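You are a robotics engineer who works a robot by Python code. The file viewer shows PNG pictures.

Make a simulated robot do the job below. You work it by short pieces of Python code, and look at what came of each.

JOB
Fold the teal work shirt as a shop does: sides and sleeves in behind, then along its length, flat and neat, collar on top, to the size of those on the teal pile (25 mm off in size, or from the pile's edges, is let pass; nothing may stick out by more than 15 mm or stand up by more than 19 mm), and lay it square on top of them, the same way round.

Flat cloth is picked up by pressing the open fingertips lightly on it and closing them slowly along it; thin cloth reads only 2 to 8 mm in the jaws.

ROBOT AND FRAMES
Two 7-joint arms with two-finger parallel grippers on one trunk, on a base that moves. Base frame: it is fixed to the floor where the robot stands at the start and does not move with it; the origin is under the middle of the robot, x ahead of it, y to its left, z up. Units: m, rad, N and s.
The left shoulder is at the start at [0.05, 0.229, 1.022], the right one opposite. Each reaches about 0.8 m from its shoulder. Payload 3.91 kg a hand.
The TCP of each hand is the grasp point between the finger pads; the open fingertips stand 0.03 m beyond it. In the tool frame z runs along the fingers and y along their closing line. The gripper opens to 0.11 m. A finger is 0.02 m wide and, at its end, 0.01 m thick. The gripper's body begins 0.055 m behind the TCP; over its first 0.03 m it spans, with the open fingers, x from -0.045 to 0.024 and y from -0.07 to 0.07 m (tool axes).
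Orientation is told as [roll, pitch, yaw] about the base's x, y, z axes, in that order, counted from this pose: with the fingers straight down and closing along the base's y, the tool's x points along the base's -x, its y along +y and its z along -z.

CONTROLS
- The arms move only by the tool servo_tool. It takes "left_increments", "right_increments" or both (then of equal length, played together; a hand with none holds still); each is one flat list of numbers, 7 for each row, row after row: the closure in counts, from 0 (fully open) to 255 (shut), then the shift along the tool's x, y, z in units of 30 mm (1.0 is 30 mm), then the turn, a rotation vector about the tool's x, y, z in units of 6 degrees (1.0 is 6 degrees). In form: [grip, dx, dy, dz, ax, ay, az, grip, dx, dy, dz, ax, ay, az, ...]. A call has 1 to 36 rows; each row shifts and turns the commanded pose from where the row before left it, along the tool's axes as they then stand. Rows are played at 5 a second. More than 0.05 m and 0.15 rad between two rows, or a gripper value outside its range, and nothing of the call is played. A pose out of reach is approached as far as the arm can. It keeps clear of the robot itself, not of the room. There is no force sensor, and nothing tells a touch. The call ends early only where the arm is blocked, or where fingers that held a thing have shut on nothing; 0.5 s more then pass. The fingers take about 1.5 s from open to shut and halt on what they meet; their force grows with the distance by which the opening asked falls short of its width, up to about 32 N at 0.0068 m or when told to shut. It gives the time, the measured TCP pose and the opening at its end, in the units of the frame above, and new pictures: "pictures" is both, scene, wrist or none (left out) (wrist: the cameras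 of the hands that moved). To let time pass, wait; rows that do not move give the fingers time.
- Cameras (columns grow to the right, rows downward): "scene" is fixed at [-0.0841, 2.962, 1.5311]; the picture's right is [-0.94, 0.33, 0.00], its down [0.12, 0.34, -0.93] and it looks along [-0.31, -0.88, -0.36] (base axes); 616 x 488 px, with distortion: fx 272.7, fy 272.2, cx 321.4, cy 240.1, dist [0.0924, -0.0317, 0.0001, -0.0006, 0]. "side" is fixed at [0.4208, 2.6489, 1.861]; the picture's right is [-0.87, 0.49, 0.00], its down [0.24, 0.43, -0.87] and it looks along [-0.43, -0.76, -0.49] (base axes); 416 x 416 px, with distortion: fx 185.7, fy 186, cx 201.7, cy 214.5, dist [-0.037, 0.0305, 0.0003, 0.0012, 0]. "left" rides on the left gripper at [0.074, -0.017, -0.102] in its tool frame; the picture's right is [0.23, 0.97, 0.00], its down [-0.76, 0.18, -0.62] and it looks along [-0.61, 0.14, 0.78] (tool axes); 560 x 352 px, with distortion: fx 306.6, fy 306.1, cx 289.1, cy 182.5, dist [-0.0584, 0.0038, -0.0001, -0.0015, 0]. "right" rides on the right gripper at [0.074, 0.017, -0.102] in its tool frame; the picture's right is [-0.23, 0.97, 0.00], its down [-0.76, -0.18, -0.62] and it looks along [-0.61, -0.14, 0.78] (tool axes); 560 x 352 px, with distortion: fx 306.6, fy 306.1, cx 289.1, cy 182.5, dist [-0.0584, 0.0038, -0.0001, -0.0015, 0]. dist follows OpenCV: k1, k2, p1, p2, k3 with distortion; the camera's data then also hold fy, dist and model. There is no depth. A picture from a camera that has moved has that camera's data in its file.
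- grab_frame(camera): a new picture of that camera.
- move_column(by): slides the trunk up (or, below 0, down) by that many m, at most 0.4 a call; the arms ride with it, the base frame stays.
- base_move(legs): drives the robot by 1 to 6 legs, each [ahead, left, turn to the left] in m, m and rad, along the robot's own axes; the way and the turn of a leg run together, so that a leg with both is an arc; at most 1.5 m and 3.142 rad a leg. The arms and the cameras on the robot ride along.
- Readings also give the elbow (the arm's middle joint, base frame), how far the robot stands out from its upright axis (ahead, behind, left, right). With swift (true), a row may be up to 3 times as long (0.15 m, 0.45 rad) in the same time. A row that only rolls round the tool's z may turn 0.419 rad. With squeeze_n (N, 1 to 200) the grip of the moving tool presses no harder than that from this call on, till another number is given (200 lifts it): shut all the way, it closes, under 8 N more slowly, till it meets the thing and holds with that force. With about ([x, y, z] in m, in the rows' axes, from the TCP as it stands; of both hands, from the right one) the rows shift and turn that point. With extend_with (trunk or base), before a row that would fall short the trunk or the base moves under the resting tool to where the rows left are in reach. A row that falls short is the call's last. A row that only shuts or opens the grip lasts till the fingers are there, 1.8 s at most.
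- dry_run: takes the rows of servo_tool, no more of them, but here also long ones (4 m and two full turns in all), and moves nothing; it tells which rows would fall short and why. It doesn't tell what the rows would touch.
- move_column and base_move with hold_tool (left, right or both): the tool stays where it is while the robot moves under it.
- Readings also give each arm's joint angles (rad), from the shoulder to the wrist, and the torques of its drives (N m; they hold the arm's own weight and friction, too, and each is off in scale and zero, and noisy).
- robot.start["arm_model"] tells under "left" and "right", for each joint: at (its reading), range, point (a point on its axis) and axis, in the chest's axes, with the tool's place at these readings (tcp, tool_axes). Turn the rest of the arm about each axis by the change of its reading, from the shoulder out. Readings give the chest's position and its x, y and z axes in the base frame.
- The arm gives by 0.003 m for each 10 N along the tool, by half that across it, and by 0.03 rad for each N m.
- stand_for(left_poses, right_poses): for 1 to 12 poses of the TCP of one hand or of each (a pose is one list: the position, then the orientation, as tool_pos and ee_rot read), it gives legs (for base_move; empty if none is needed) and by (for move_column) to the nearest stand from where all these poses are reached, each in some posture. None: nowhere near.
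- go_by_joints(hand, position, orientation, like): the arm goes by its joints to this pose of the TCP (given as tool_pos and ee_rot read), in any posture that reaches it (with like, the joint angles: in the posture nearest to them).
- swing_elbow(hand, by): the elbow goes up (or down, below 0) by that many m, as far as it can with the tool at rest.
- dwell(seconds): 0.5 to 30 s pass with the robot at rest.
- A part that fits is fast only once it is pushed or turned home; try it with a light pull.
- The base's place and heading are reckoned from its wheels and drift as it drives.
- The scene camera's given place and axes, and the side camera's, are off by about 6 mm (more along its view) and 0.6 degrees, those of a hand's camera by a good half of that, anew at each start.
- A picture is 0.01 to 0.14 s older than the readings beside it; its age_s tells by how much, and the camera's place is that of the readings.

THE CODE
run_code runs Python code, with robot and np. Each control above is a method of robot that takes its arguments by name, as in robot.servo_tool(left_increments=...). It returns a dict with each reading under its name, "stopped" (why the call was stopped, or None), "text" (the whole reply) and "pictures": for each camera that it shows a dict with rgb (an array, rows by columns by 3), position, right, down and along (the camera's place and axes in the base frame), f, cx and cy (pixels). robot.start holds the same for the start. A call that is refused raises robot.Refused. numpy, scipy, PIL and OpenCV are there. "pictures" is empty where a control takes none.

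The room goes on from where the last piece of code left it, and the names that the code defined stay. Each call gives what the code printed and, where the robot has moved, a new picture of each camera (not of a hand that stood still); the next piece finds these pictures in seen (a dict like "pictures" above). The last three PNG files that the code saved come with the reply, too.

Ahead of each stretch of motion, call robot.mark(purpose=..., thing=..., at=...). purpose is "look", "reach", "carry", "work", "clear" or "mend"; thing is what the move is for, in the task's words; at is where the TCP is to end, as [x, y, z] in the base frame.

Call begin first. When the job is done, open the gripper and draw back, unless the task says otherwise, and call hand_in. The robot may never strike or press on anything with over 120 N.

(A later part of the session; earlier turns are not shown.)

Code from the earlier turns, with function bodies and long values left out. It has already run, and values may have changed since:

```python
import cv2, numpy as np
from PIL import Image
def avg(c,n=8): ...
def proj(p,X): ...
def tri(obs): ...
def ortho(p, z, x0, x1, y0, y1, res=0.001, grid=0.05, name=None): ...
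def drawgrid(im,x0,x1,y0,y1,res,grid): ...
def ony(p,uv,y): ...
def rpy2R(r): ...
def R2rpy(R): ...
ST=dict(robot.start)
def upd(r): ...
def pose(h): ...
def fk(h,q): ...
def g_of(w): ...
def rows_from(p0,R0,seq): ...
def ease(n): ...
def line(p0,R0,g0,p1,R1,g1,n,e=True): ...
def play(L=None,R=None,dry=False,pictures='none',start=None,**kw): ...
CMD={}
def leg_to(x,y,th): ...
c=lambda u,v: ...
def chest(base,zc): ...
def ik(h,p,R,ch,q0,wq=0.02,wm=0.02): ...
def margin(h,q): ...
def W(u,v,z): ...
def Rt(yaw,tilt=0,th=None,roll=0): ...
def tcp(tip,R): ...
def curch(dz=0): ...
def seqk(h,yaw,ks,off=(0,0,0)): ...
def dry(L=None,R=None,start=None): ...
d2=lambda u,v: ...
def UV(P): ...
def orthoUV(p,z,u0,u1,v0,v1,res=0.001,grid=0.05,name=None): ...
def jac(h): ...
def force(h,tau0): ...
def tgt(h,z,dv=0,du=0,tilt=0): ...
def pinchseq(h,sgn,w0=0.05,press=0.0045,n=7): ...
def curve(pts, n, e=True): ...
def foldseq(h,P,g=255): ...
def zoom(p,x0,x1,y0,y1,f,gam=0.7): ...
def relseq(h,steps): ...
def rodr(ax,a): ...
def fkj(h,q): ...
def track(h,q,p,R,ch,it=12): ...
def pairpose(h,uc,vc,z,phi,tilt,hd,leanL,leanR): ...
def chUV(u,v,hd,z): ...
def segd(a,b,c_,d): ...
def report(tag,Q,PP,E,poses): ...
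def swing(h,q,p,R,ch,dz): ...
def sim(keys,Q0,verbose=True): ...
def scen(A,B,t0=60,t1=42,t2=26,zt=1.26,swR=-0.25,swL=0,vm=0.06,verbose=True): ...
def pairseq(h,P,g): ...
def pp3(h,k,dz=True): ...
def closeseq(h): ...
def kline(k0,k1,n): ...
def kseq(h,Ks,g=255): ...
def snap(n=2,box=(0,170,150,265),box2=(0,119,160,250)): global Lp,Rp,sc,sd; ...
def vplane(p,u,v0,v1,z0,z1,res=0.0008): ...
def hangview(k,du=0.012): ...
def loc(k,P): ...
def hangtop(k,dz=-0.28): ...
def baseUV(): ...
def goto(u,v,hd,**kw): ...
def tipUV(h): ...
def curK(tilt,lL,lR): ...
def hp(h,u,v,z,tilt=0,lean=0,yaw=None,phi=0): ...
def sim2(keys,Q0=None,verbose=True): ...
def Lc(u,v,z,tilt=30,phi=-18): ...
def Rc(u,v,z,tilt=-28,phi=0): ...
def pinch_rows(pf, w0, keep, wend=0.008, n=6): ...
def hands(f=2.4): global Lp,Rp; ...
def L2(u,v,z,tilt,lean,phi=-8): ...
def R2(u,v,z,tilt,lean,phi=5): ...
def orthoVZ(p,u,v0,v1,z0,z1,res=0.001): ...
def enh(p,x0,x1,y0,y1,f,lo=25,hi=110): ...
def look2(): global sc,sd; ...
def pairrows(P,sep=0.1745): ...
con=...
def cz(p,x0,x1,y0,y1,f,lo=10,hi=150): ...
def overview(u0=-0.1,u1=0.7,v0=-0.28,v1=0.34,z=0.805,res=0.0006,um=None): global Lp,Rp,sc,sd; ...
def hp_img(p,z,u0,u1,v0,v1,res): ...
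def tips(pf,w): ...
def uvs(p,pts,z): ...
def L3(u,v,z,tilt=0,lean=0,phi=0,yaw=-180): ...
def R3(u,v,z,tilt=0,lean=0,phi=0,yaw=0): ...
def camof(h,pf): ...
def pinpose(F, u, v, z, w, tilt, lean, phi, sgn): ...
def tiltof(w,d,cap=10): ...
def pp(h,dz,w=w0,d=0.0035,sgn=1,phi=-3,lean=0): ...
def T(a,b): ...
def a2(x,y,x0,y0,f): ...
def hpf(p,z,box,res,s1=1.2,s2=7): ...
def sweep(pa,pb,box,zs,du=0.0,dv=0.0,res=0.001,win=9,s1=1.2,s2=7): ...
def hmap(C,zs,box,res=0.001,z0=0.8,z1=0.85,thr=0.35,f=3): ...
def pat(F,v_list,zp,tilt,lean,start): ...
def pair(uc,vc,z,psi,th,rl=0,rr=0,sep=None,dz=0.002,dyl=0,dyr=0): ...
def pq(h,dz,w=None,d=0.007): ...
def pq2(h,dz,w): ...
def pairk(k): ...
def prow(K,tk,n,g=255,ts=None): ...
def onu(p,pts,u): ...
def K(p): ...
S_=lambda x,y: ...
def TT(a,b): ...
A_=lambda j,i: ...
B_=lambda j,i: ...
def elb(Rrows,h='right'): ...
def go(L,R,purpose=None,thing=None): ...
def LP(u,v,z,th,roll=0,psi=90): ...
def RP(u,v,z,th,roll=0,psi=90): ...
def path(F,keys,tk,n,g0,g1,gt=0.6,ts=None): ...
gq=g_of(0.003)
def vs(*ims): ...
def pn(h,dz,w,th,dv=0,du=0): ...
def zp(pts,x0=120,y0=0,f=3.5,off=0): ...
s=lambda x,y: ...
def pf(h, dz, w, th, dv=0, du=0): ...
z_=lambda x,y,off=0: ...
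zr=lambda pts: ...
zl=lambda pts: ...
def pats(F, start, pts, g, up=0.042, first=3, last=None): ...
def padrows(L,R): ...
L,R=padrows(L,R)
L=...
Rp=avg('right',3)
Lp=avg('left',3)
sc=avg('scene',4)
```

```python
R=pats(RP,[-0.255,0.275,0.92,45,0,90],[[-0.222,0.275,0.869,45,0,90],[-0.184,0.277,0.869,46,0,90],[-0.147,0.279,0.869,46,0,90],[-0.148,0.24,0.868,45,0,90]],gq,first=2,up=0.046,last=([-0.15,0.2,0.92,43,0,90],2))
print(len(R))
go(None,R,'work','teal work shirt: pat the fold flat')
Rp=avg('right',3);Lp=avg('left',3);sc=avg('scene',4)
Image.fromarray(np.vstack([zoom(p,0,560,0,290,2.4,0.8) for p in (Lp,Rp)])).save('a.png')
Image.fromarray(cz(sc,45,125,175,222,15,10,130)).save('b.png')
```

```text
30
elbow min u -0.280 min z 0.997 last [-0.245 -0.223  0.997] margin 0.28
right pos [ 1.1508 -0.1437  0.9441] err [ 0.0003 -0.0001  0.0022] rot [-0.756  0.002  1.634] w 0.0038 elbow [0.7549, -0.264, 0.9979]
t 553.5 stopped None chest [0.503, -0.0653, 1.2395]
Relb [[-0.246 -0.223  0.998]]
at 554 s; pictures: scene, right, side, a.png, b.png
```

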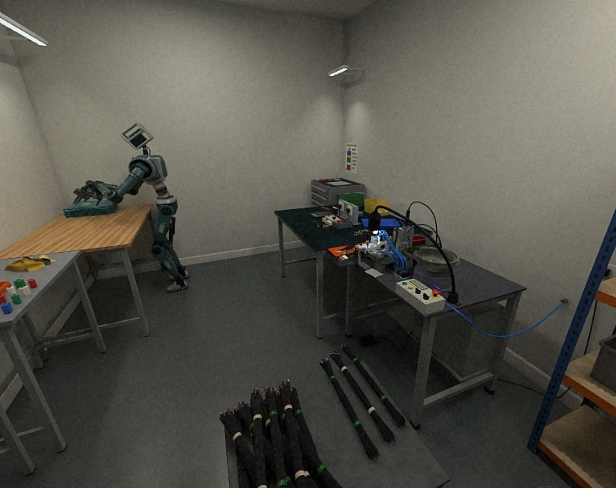

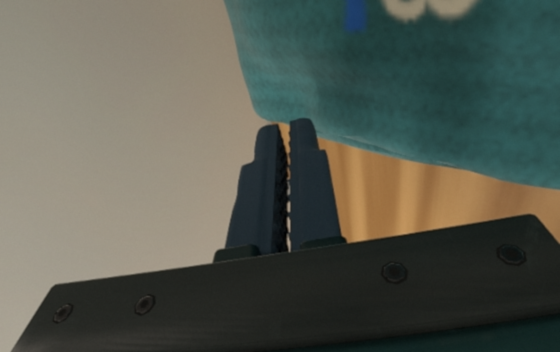

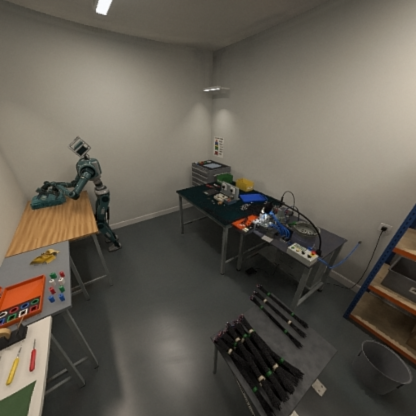

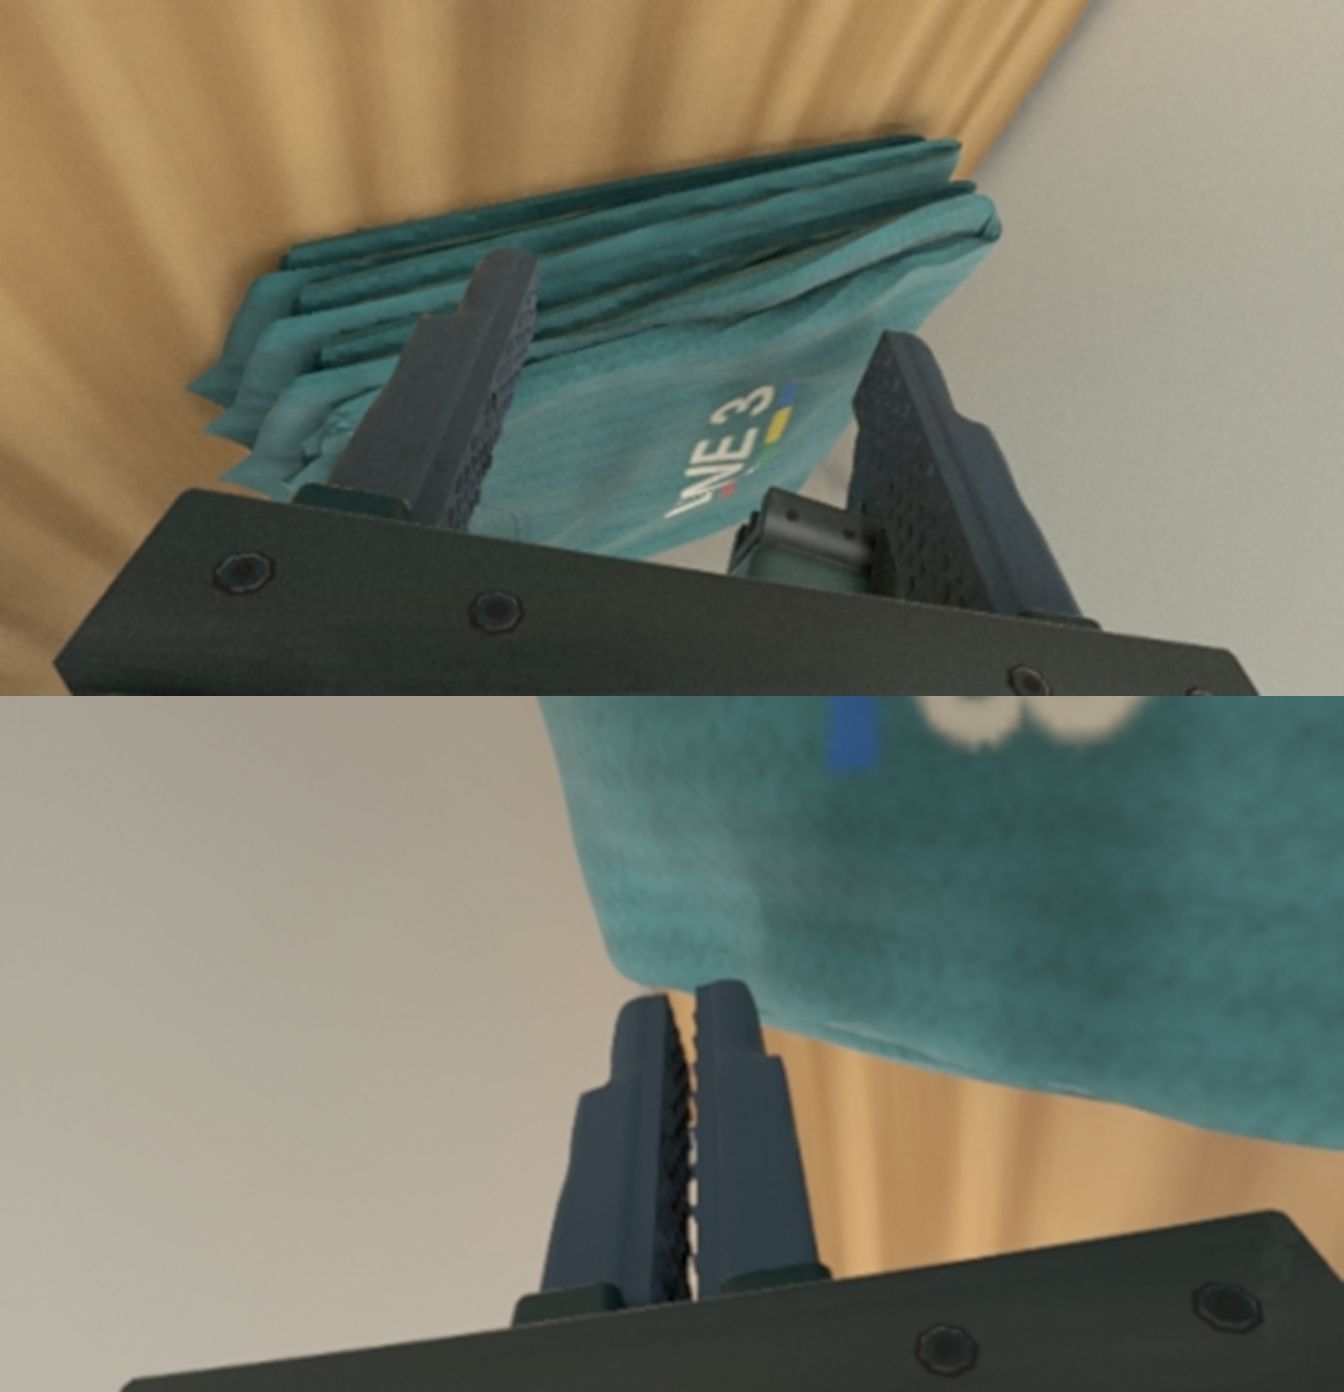

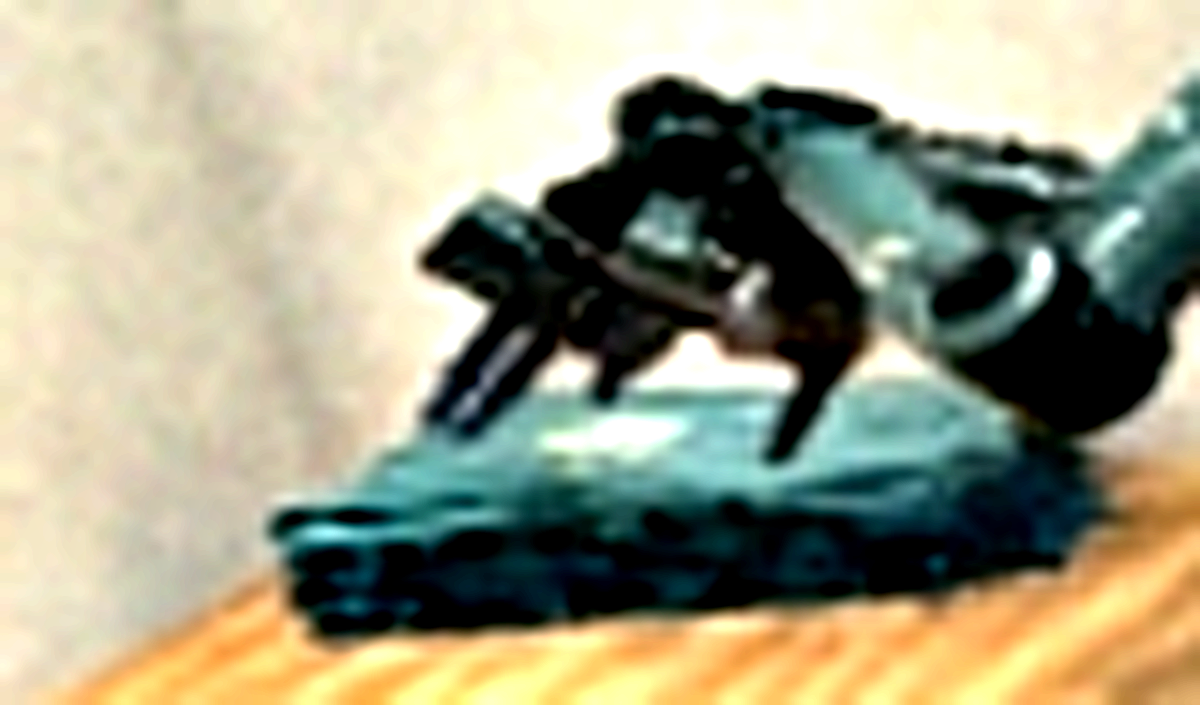

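```python
print('blue end',TT(z_(793,381),z_(853,770,696)))
print('corner',TT(z_(1000,234),z_(620,972,696)))
Image.fromarray(con(zoom(Lp,190,430,60,240,5.5,1.0).astype(np.float32),40,190)).save('a.png')
```

```text
blue end ([-0.191, 0.1758, 0.889], [2.9, 0.3, 7.5, -3.7])
corner ([-0.1289, 0.2768, 0.8812], [1.7, 0.7, 2.4, -1.3])
at 554 s; pictures: a.png
```

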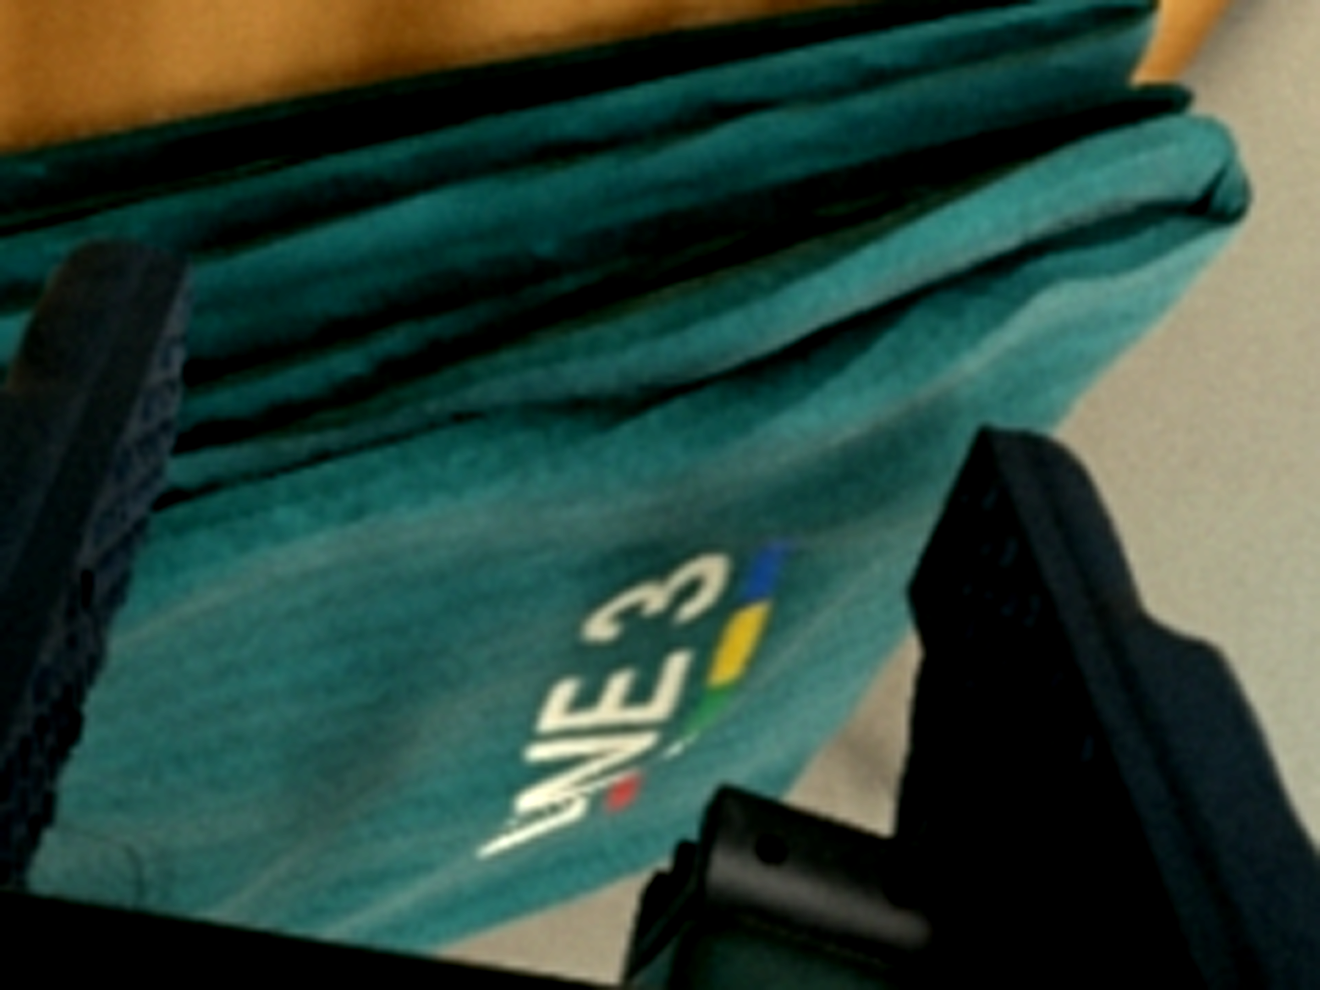

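```python
R=pats(RP,[-0.15,0.2,0.92,43,0,90],[[-0.15,0.198,0.868,42,0,90],[-0.195,0.205,0.870,42,0,90],[-0.205,0.16,0.870,40,0,90],[-0.245,0.16,0.870,40,0,90]],gq,first=1,up=0.05,last=([-0.25,0.2,0.925,42,0,90],2))
print(len(R))
go(None,R,'work','teal work shirt: pat the middle flat')
Lq=Lp;Rp=avg('right',3);Lp=avg('left',3);sc=avg('scene',4)
Image.fromarray(con(zoom(Lp,190,430,60,240,5.5,1.0).astype(np.float32),40,190)).save('a.png')
Image.fromarray(cz(sc,45,125,175,222,15,10,130)).save('b.png')
```

```text
29
elbow min u -0.303 min z 0.970 last [-0.3   -0.229  0.995] margin 0.35
right pos [ 1.1581 -0.2435  0.9495] err [ 0.001  -0.0001  0.0022] rot [-0.737 -0.002  1.634] w 0.0038 elbow [0.7529, -0.32, 0.997]
t 559.8 stopped None chest [0.5031, -0.0653, 1.24]
Relb [[-0.301 -0.228  0.997]]
at 560 s; pictures: scene, right, side, a.png, b.png
```

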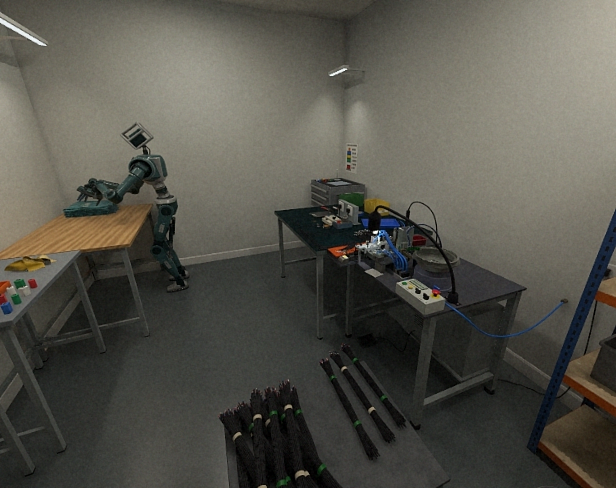

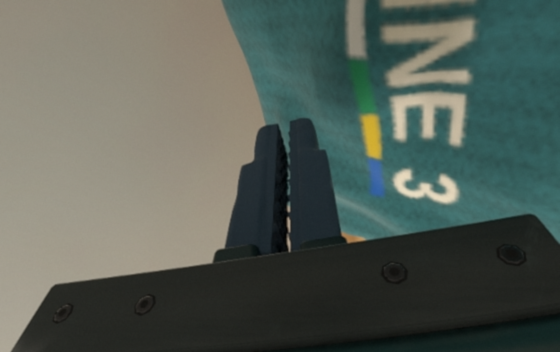

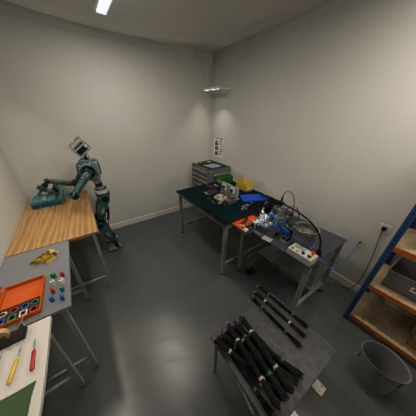

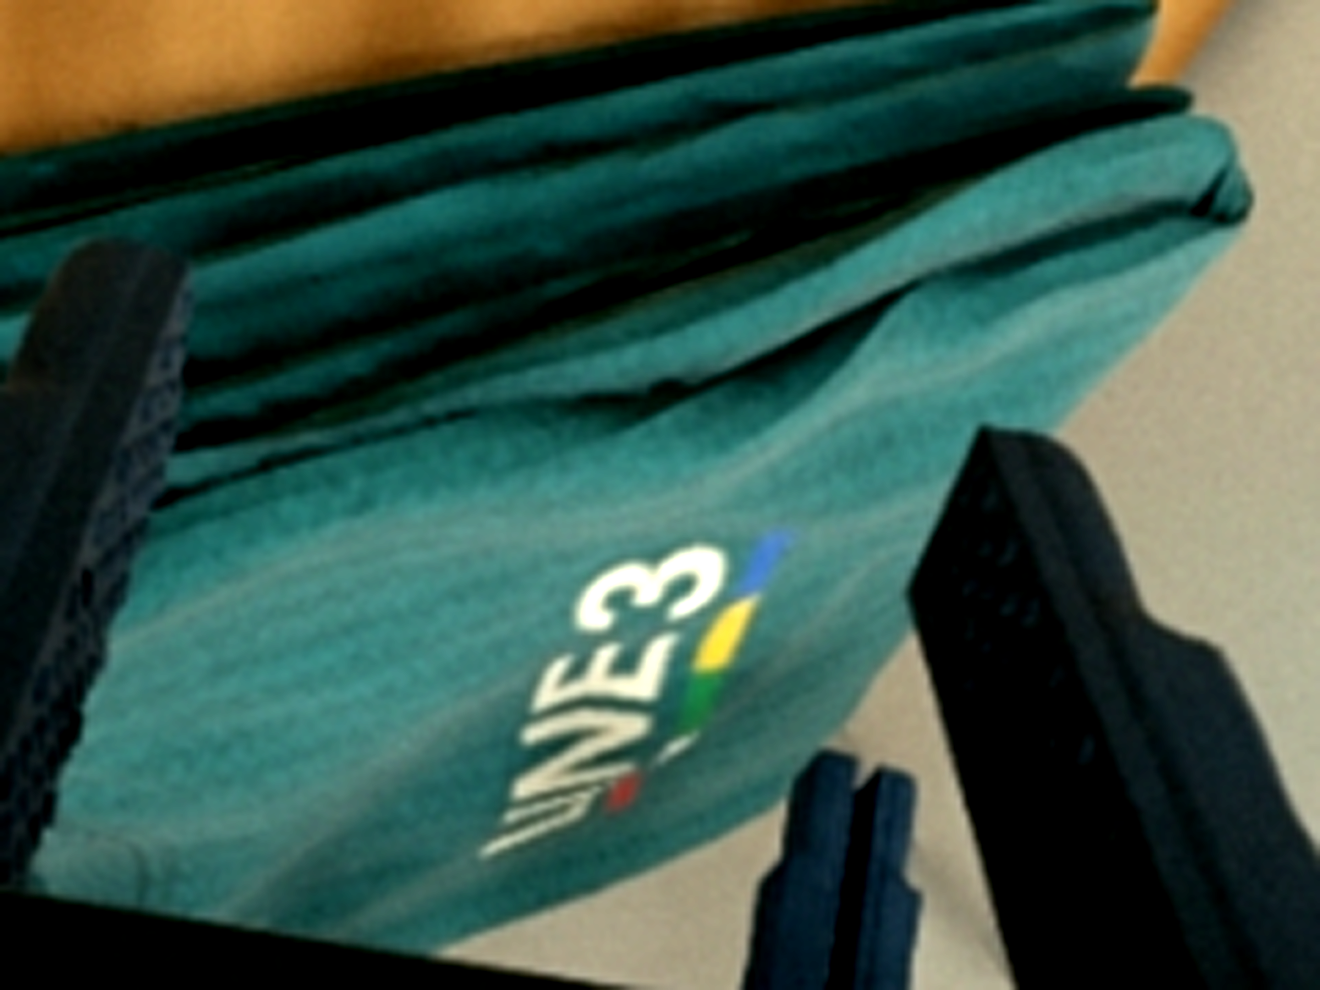

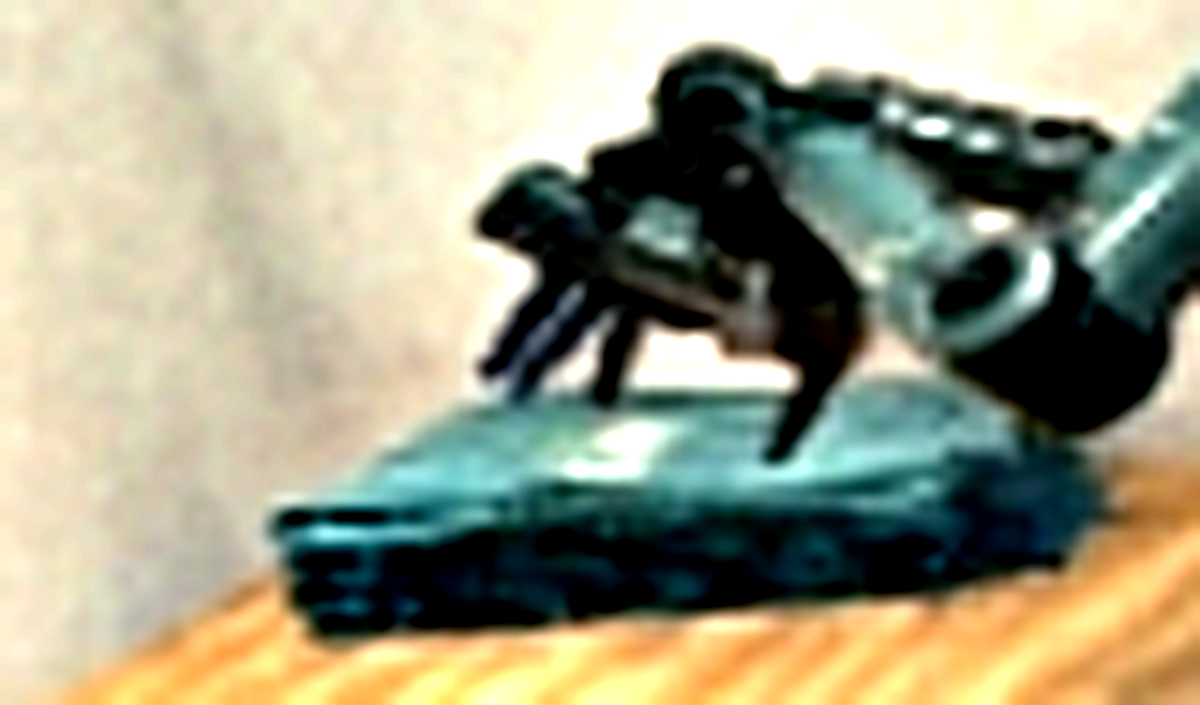

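```python
R=pats(RP,[-0.25,0.2,0.925,42,0,90],[[-0.245,0.21,0.870,42,0,90],[-0.29,0.205,0.870,42,0,90],[-0.29,0.158,0.870,40,0,90],[-0.335,0.205,0.870,42,0,90]],gq,first=1,up=0.05,last=([-0.374,0.235,0.925,44,0,90],3))
print(len(R))
go(None,R,'work','teal work shirt: pat the middle flat')
Lq=Lp;Rp=avg('right',3);Lp=avg('left',3);sc=avg('scene',4)
Image.fromarray(con(zoom(Lp,190,430,60,240,5.5,1.0).astype(np.float32),40,190)).save('a.png')
Image.fromarray(con(zoom(Rp,200,560,0,240,3.5,1.0).astype(np.float32),10,130)).save('b.png')
```

```text
30
elbow min u -0.354 min z 0.972 last [-0.354 -0.212  1.025] margin 0.50
right pos [ 1.1992 -0.3653  0.9485] err [ 0.0003 -0.0003  0.0019] rot [-0.771 -0.002  1.633] w 0.0038 elbow [0.7719, -0.3719, 1.025]
t 566.2 stopped None chest [0.5031, -0.0654, 1.2393]
Relb [[-0.354 -0.212  1.025]]
at 566 s; pictures: scene, right, side, a.png, b.png
```

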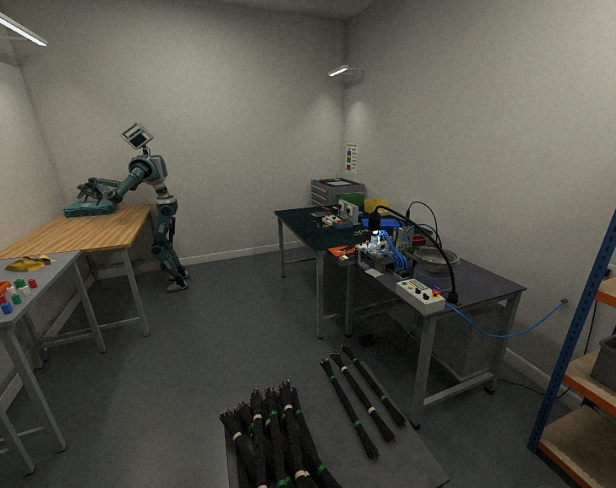

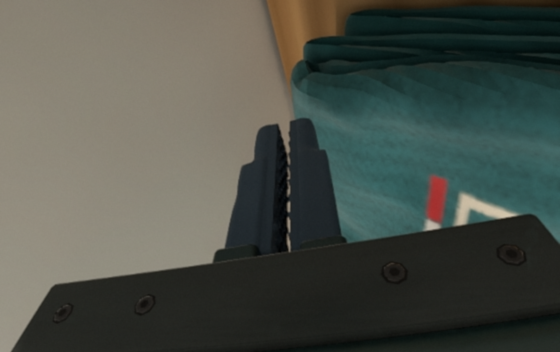

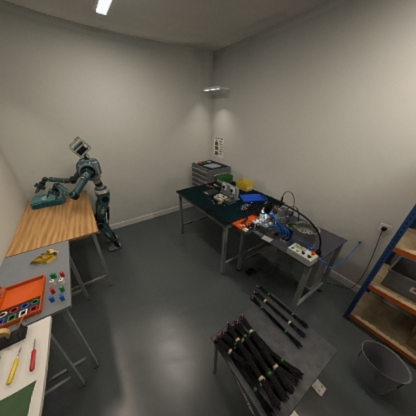

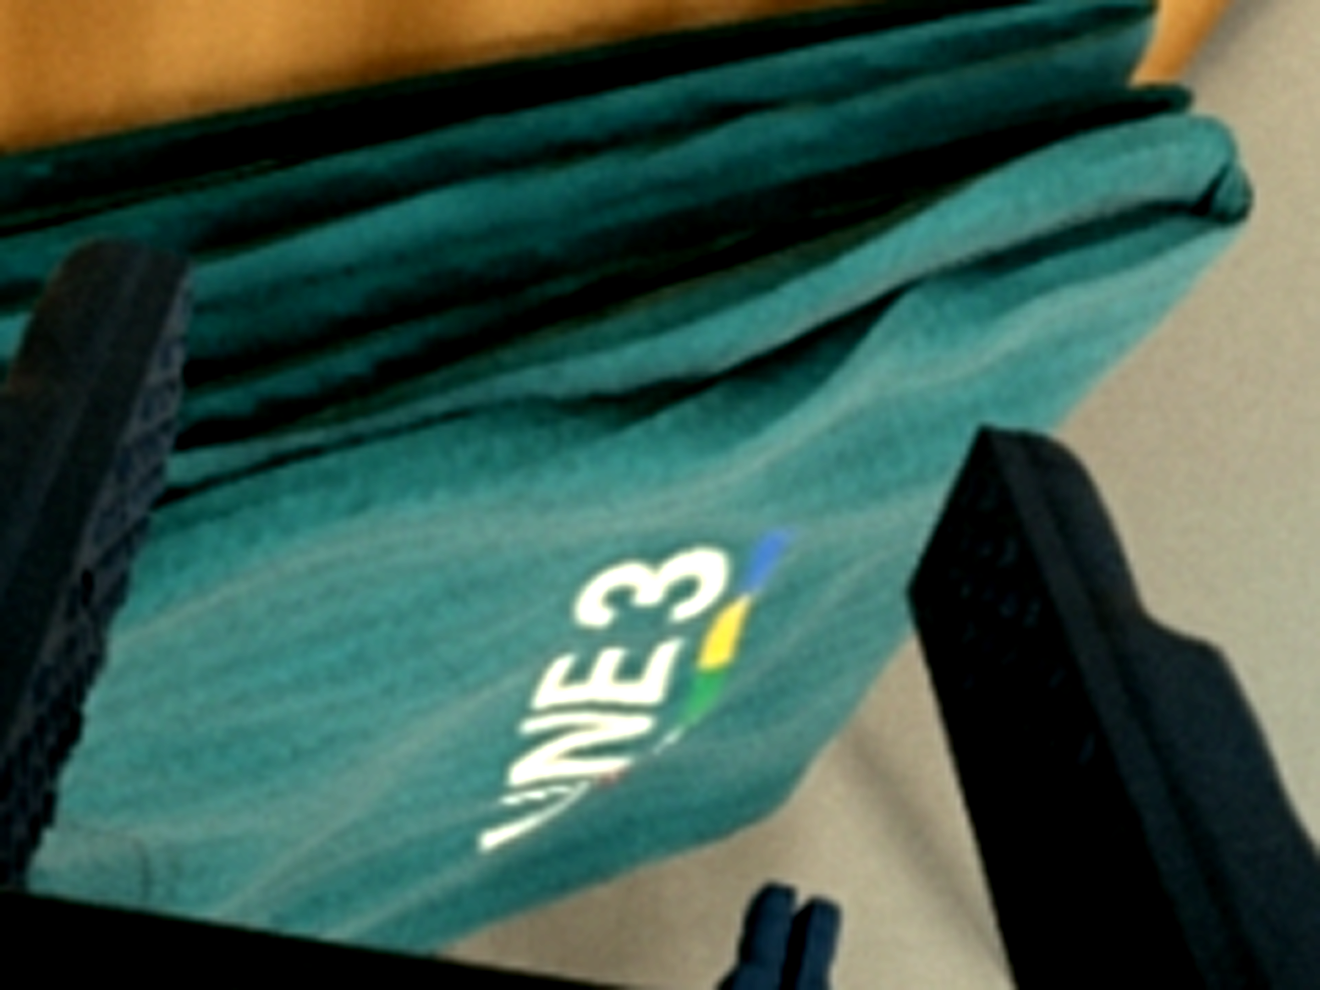

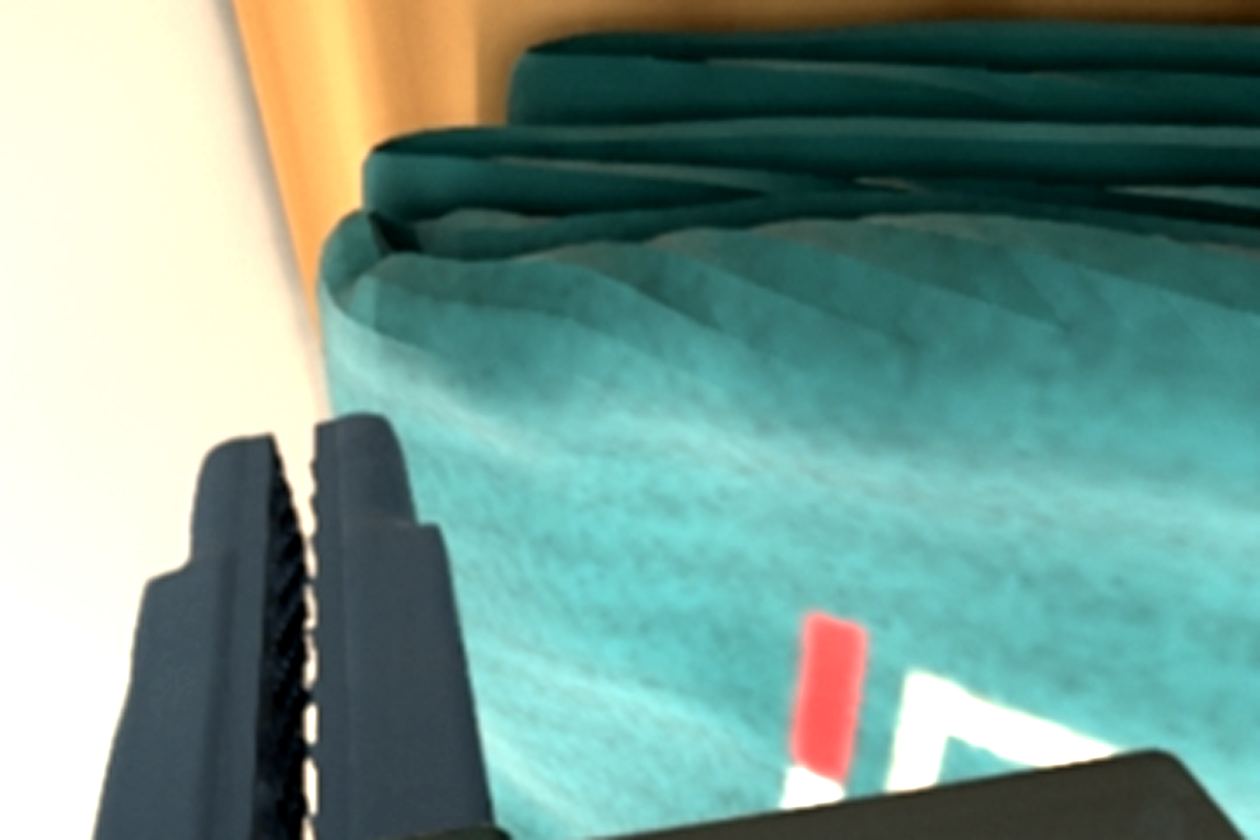

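```python
l5=lambda x,y:((x+0.5)/5.5-0.5+190,(y+0.5)/5.5-0.5+60)
r3=lambda x,y:((x+0.5)/3.5-0.5+200,(y+0.5)/3.5-0.5)
print('corner',TT(l5(785,803),r3(330,300)))
print('L bottom-left',TT(l5(570,805),r3(912,672)))
for z in (0.868,0.878): print(z,uvs(Rp,[r3(*p) for p in [(320,270),(360,212),(400,255),(600,245),(900,215),(1250,245)]],z))
print('pile',uvs(Rp,[r3(*p) for p in [(370,155),(700,175),(1250,190)]],0.845))
```

```text
corner ([-0.3858, 0.2561, 0.8951], [1.1, 0.5, 3.5, -1.6])
L bottom-left ([-0.3332, 0.1664, 0.8816], [1.2, -0.0, 3.9, -0.6])
0.868 [[-0.376, 0.29], [-0.388, 0.276], [-0.38, 0.268], [-0.385, 0.226], [-0.393, 0.181], [-0.393, 0.144]]
0.878 [[-0.381, 0.279], [-0.392, 0.266], [-0.385, 0.258], [-0.39, 0.219], [-0.397, 0.178], [-0.397, 0.143]]
pile [[-0.39, 0.293], [-0.388, 0.221], [-0.39, 0.148]]
at 566 s; pictures: none, as the robot has not moved
```

```python
R=pats(RP,[-0.374,0.235,0.925,44,0,90],[[-0.381,0.276,0.867,45,0,90],[-0.379,0.236,0.868,43,0,90],[-0.381,0.196,0.868,41,0,90],[-0.381,0.156,0.868,38,0,90]],gq,first=3,up=0.05,last=([-0.38,0.118,0.92,35,0,90],2))
print(len(R))
go(None,R,'work','teal work shirt: pat the right side flat')
Lq=Lp;Rp=avg('right',3);Lp=avg('left',3);sc=avg('scene',4)
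Image.fromarray(con(zoom(Lp,190,430,60,240,5.5,1.0).astype(np.float32),40,190)).save('a.png')
Image.fromarray(con(zoom(Rp,0,560,0,270,2.4,1.0).astype(np.float32),10,130)).save('b.png')
```

```text
31
elbow min u -0.384 min z 0.985 last [-0.384 -0.286  0.986] margin 0.59
right pos [ 1.086  -0.3786  0.9455] err [-0.0001 -0.0006  0.0009] rot [-0.619 -0.004  1.63 ] w 0.0038 elbow [0.699, -0.408, 0.9849]
t 572.8 stopped None chest [0.5028, -0.0653, 1.2387]
Relb [[-0.386 -0.287  0.985]]
at 573 s; pictures: scene, right, side, a.png, b.png
```

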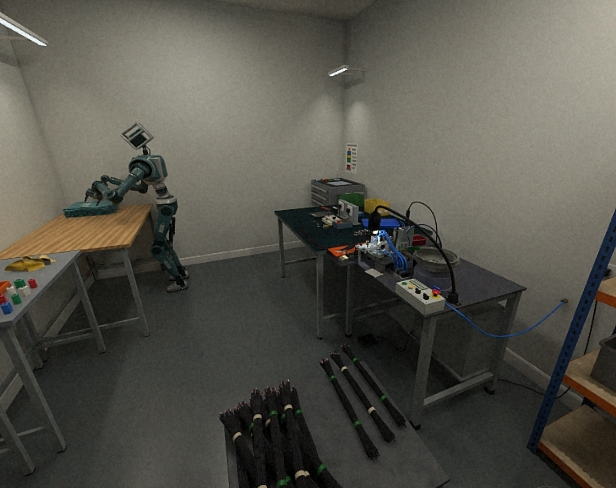

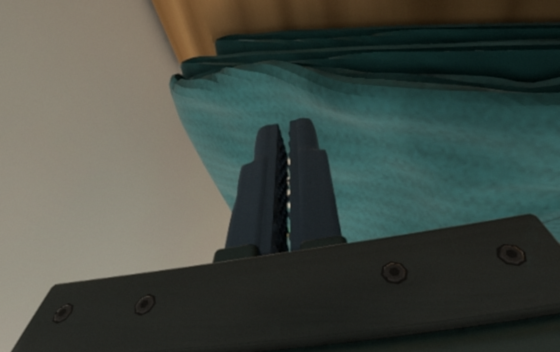

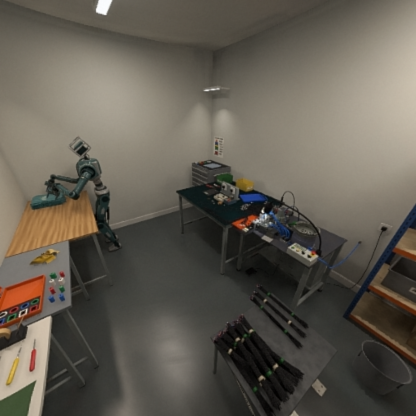

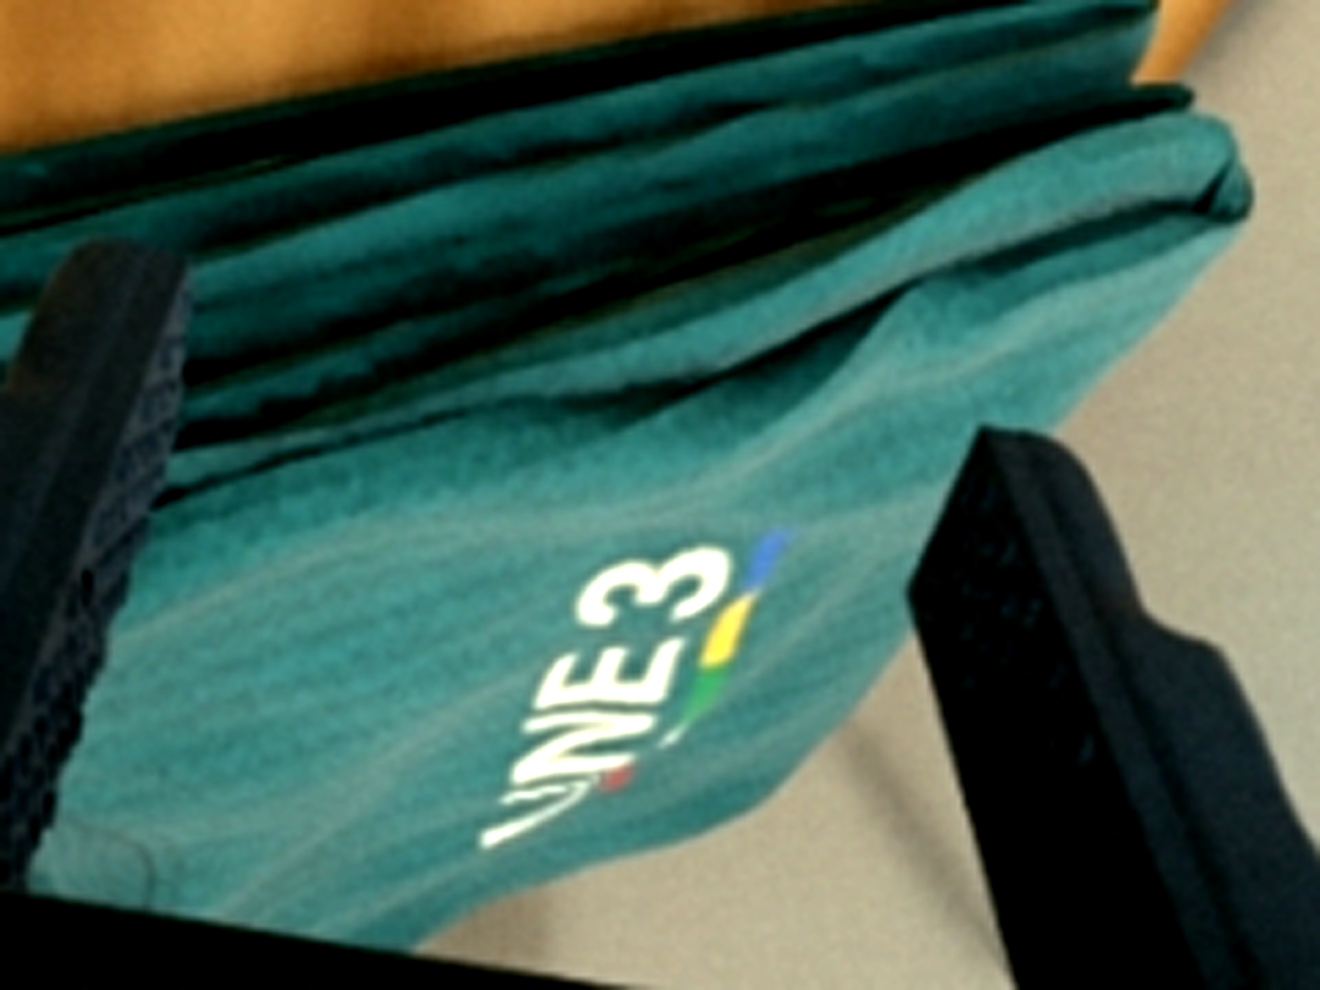

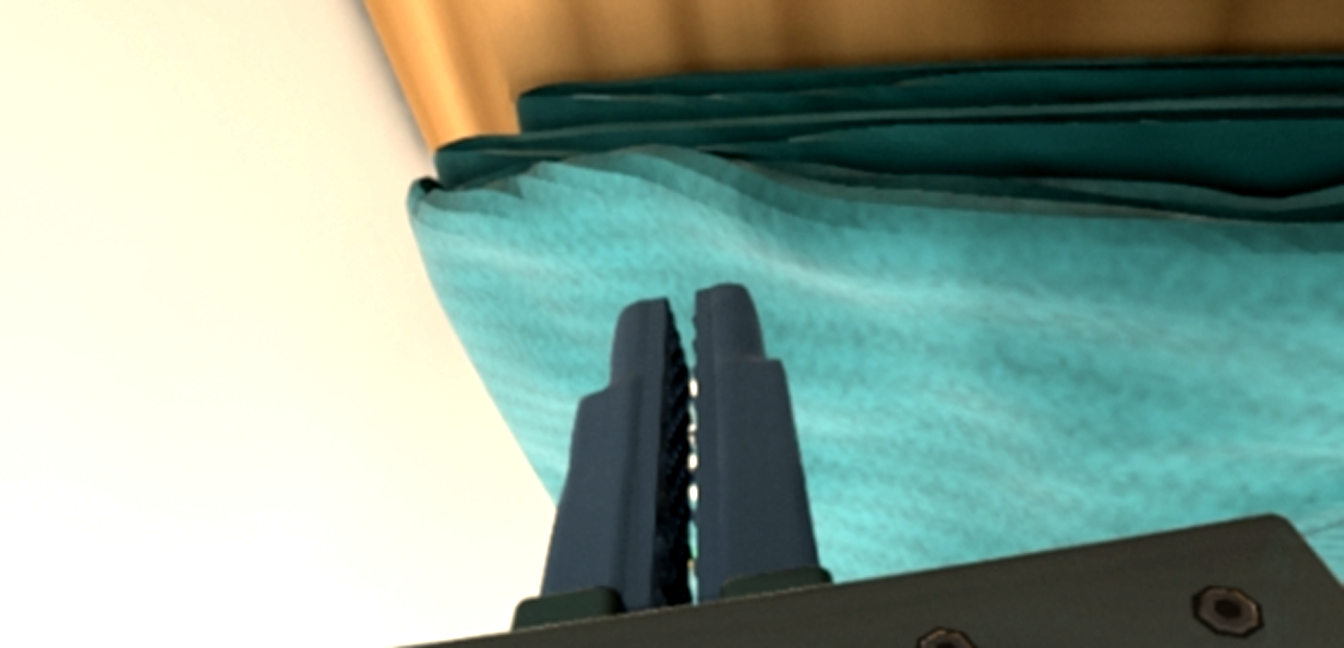

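```python
for z in (0.868,0.878): print(z,uvs(Rp,[z_(*p) for p in [(410,195),(640,148),(850,198),(1050,210),(1300,222),(1100,180)]],z))
for roll in (0,-8,8):
  R=pats(RP,[-0.38,0.118,0.92,35,0,90],[[-0.377,0.116,0.868,32,roll*0.3,90],[-0.375,0.076,0.868,26,roll*.6,90],[-0.375,0.036,0.867,20,roll,90],[-0.376,-0.004,0.866,14,roll,90]],gq,first=1,up=0.048,last=([-0.345,-0.022,0.92,12,roll,90],2))
  print(roll,len(R),elb(R),dry(None,R,start=CMD))
```

```text
0.868 [[-0.382, 0.294], [-0.398, 0.17], [-0.386, 0.109], [-0.385, 0.064], [-0.385, 0.022], [-0.392, 0.055]]
0.878 [[-0.387, 0.276], [-0.402, 0.16], [-0.39, 0.103], [-0.39, 0.062], [-0.39, 0.022], [-0.396, 0.053]]
0 29 ('elbow min u -0.404 min z 0.972 last [-0.393 -0.318  0.975] margin 0.02', np.float64(-0.40385260787263744)) every row is in reach
-8 29 ('elbow min u -0.398 min z 0.970 last [-0.389 -0.312  0.976] margin 0.00', np.float64(-0.39812724861206844)) every row is in reach
8 29 ('elbow min u -0.409 min z 0.973 last [-0.398 -0.323  0.976] margin 0.06', np.float64(-0.40862659540893764)) every row is in reach
at 573 s; pictures: scene, side
```

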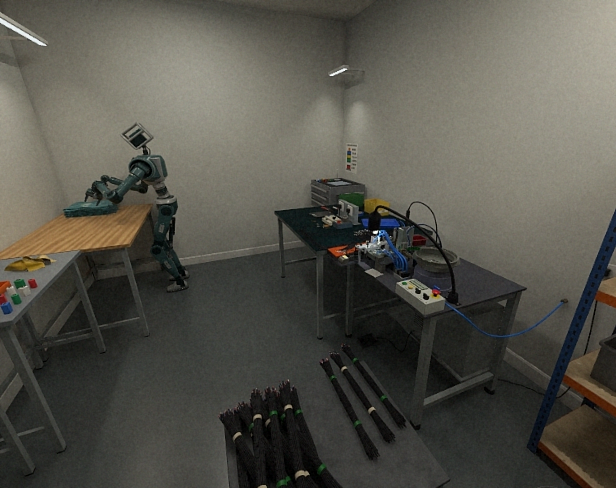

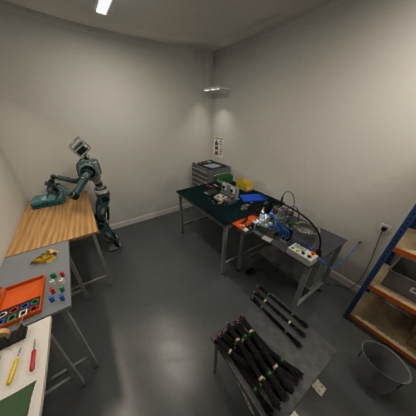

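```python
def qs(Rrows,h='right',idx=None):
    ch=chUV(*baseUV()); q=np.array(ST[h+'_joint angles']); out=[]
    for p,Rr,g in Rrows:
        q,e,P=track(h,q,p,Rr,ch); out.append((np.round(q,2),np.round(UV(P[3]).ravel(),3),round(margin(h,q).min(),2)))
    return out
print(ST['right_joint angles'])
for ps in ([32,26,20,14,12],[33,30,27,24,22],[34,32,30,30,28]):
  R=pats(RP,[-0.38,0.118,0.92,35,0,90],[[-0.377,0.116,0.868,ps[0],0,90],[-0.375,0.076,0.868,ps[1],0,90],[-0.375,0.036,0.867,ps[2],0,90],[-0.376,-0.004,0.866,ps[3],0,90]],gq,first=1,up=0.048,last=([-0.345,-0.022,0.92,ps[4],0,90],2))
  o=qs(R); print(ps,elb(R)[0]); [print('  ',o[i]) for i in (4,11,18,25,28)]
```

```text
[0.412, 0.403, -0.042, 1.634, 0.405, -1.403, -1.524]
[32, 26, 20, 14, 12] elbow min u -0.404 min z 0.972 last [-0.393 -0.318  0.975] margin 0.02
   (array([ 0.39,  0.38, -0.07,  1.52,  0.38, -1.33, -1.54]), array([-0.378, -0.292,  0.979]), np.float64(0.68))
   (array([ 0.34,  0.4 , -0.06,  1.63,  0.4 , -1.48, -1.51]), array([-0.385, -0.307,  0.976]), np.float64(0.52))
   (array([ 0.28,  0.43, -0.05,  1.72,  0.43, -1.62, -1.49]), array([-0.392, -0.322,  0.973]), np.float64(0.38))
   (array([ 0.23,  0.45, -0.03,  1.8 ,  0.47, -1.75, -1.46]), array([-0.399, -0.337,  0.972]), np.float64(0.25))
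   (array([ 0.3 ,  0.43, -0.05,  1.96,  0.48, -1.98, -1.37]), array([-0.393, -0.318,  0.975]), np.float64(0.02))
[33, 30, 27, 24, 22] elbow min u -0.404 min z 0.962 last [-0.395 -0.355  0.965] margin 0.20
   (array([ 0.38,  0.38, -0.07,  1.53,  0.38, -1.31, -1.54]), array([-0.378, -0.295,  0.978]), np.float64(0.7))
   (array([ 0.28,  0.4 , -0.04,  1.67,  0.4 , -1.41, -1.51]), array([-0.385, -0.321,  0.97 ]), np.float64(0.6))
   (array([ 0.19,  0.43, -0.01,  1.8 ,  0.42, -1.49, -1.49]), array([-0.391, -0.348,  0.965]), np.float64(0.51))
   (array([ 0.09,  0.45,  0.03,  1.91,  0.44, -1.57, -1.47]), array([-0.397, -0.375,  0.962]), np.float64(0.44))
   (array([ 0.16,  0.44, -0.  ,  2.08,  0.45, -1.81, -1.37]), array([-0.395, -0.355,  0.965]), np.float64(0.2))
[34, 32, 30, 30, 28] elbow min u -0.403 min z 0.958 last [-0.393 -0.379  0.96 ] margin 0.32
   (array([ 0.36,  0.38, -0.06,  1.54,  0.38, -1.29, -1.54]), array([-0.378, -0.299,  0.976]), np.float64(0.72))
   (array([ 0.26,  0.4 , -0.03,  1.69,  0.39, -1.37, -1.51]), array([-0.384, -0.328,  0.967]), np.float64(0.64))
   (array([ 0.15,  0.42,  0.01,  1.83,  0.41, -1.43, -1.49]), array([-0.39 , -0.359,  0.962]), np.float64(0.57))
   (array([ 0.01,  0.43,  0.06,  1.97,  0.42, -1.44, -1.48]), array([-0.394, -0.398,  0.958]), np.float64(0.55))
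   (array([ 0.08,  0.43,  0.03,  2.14,  0.42, -1.69, -1.38]), array([-0.393, -0.379,  0.96 ]), np.float64(0.32))
at 573 s; pictures: none, as the robot has not moved
```

```python
R=pats(RP,[-0.38,0.118,0.92,35,0,90],[[-0.376,0.116,0.868,33,0,90],[-0.374,0.076,0.868,30,0,90]],gq,first=1,up=0.048,last=([-0.374,0.036,0.915,27,0,90],2))
go(None,R,'work','teal work shirt: pat the right side flat')
Rp=avg('right',3)
Image.fromarray(con(zoom(Rp,0,560,0,270,2.4,1.0).astype(np.float32),10,130)).save('b.png')
```

```text
elbow min u -0.398 min z 0.970 last [-0.398 -0.33   0.974] margin 0.37
right pos [ 1.0073 -0.3775  0.9431] err [-0.0002 -0.0006  0.0014] rot [-0.473 -0.004  1.628] w 0.0038 elbow [0.6569, -0.4199, 0.9728]
t 576.3 stopped None chest [0.5029, -0.0653, 1.2389]
Relb [[-0.395 -0.33   0.973]]
at 576 s; pictures: scene, right, side, b.png
```

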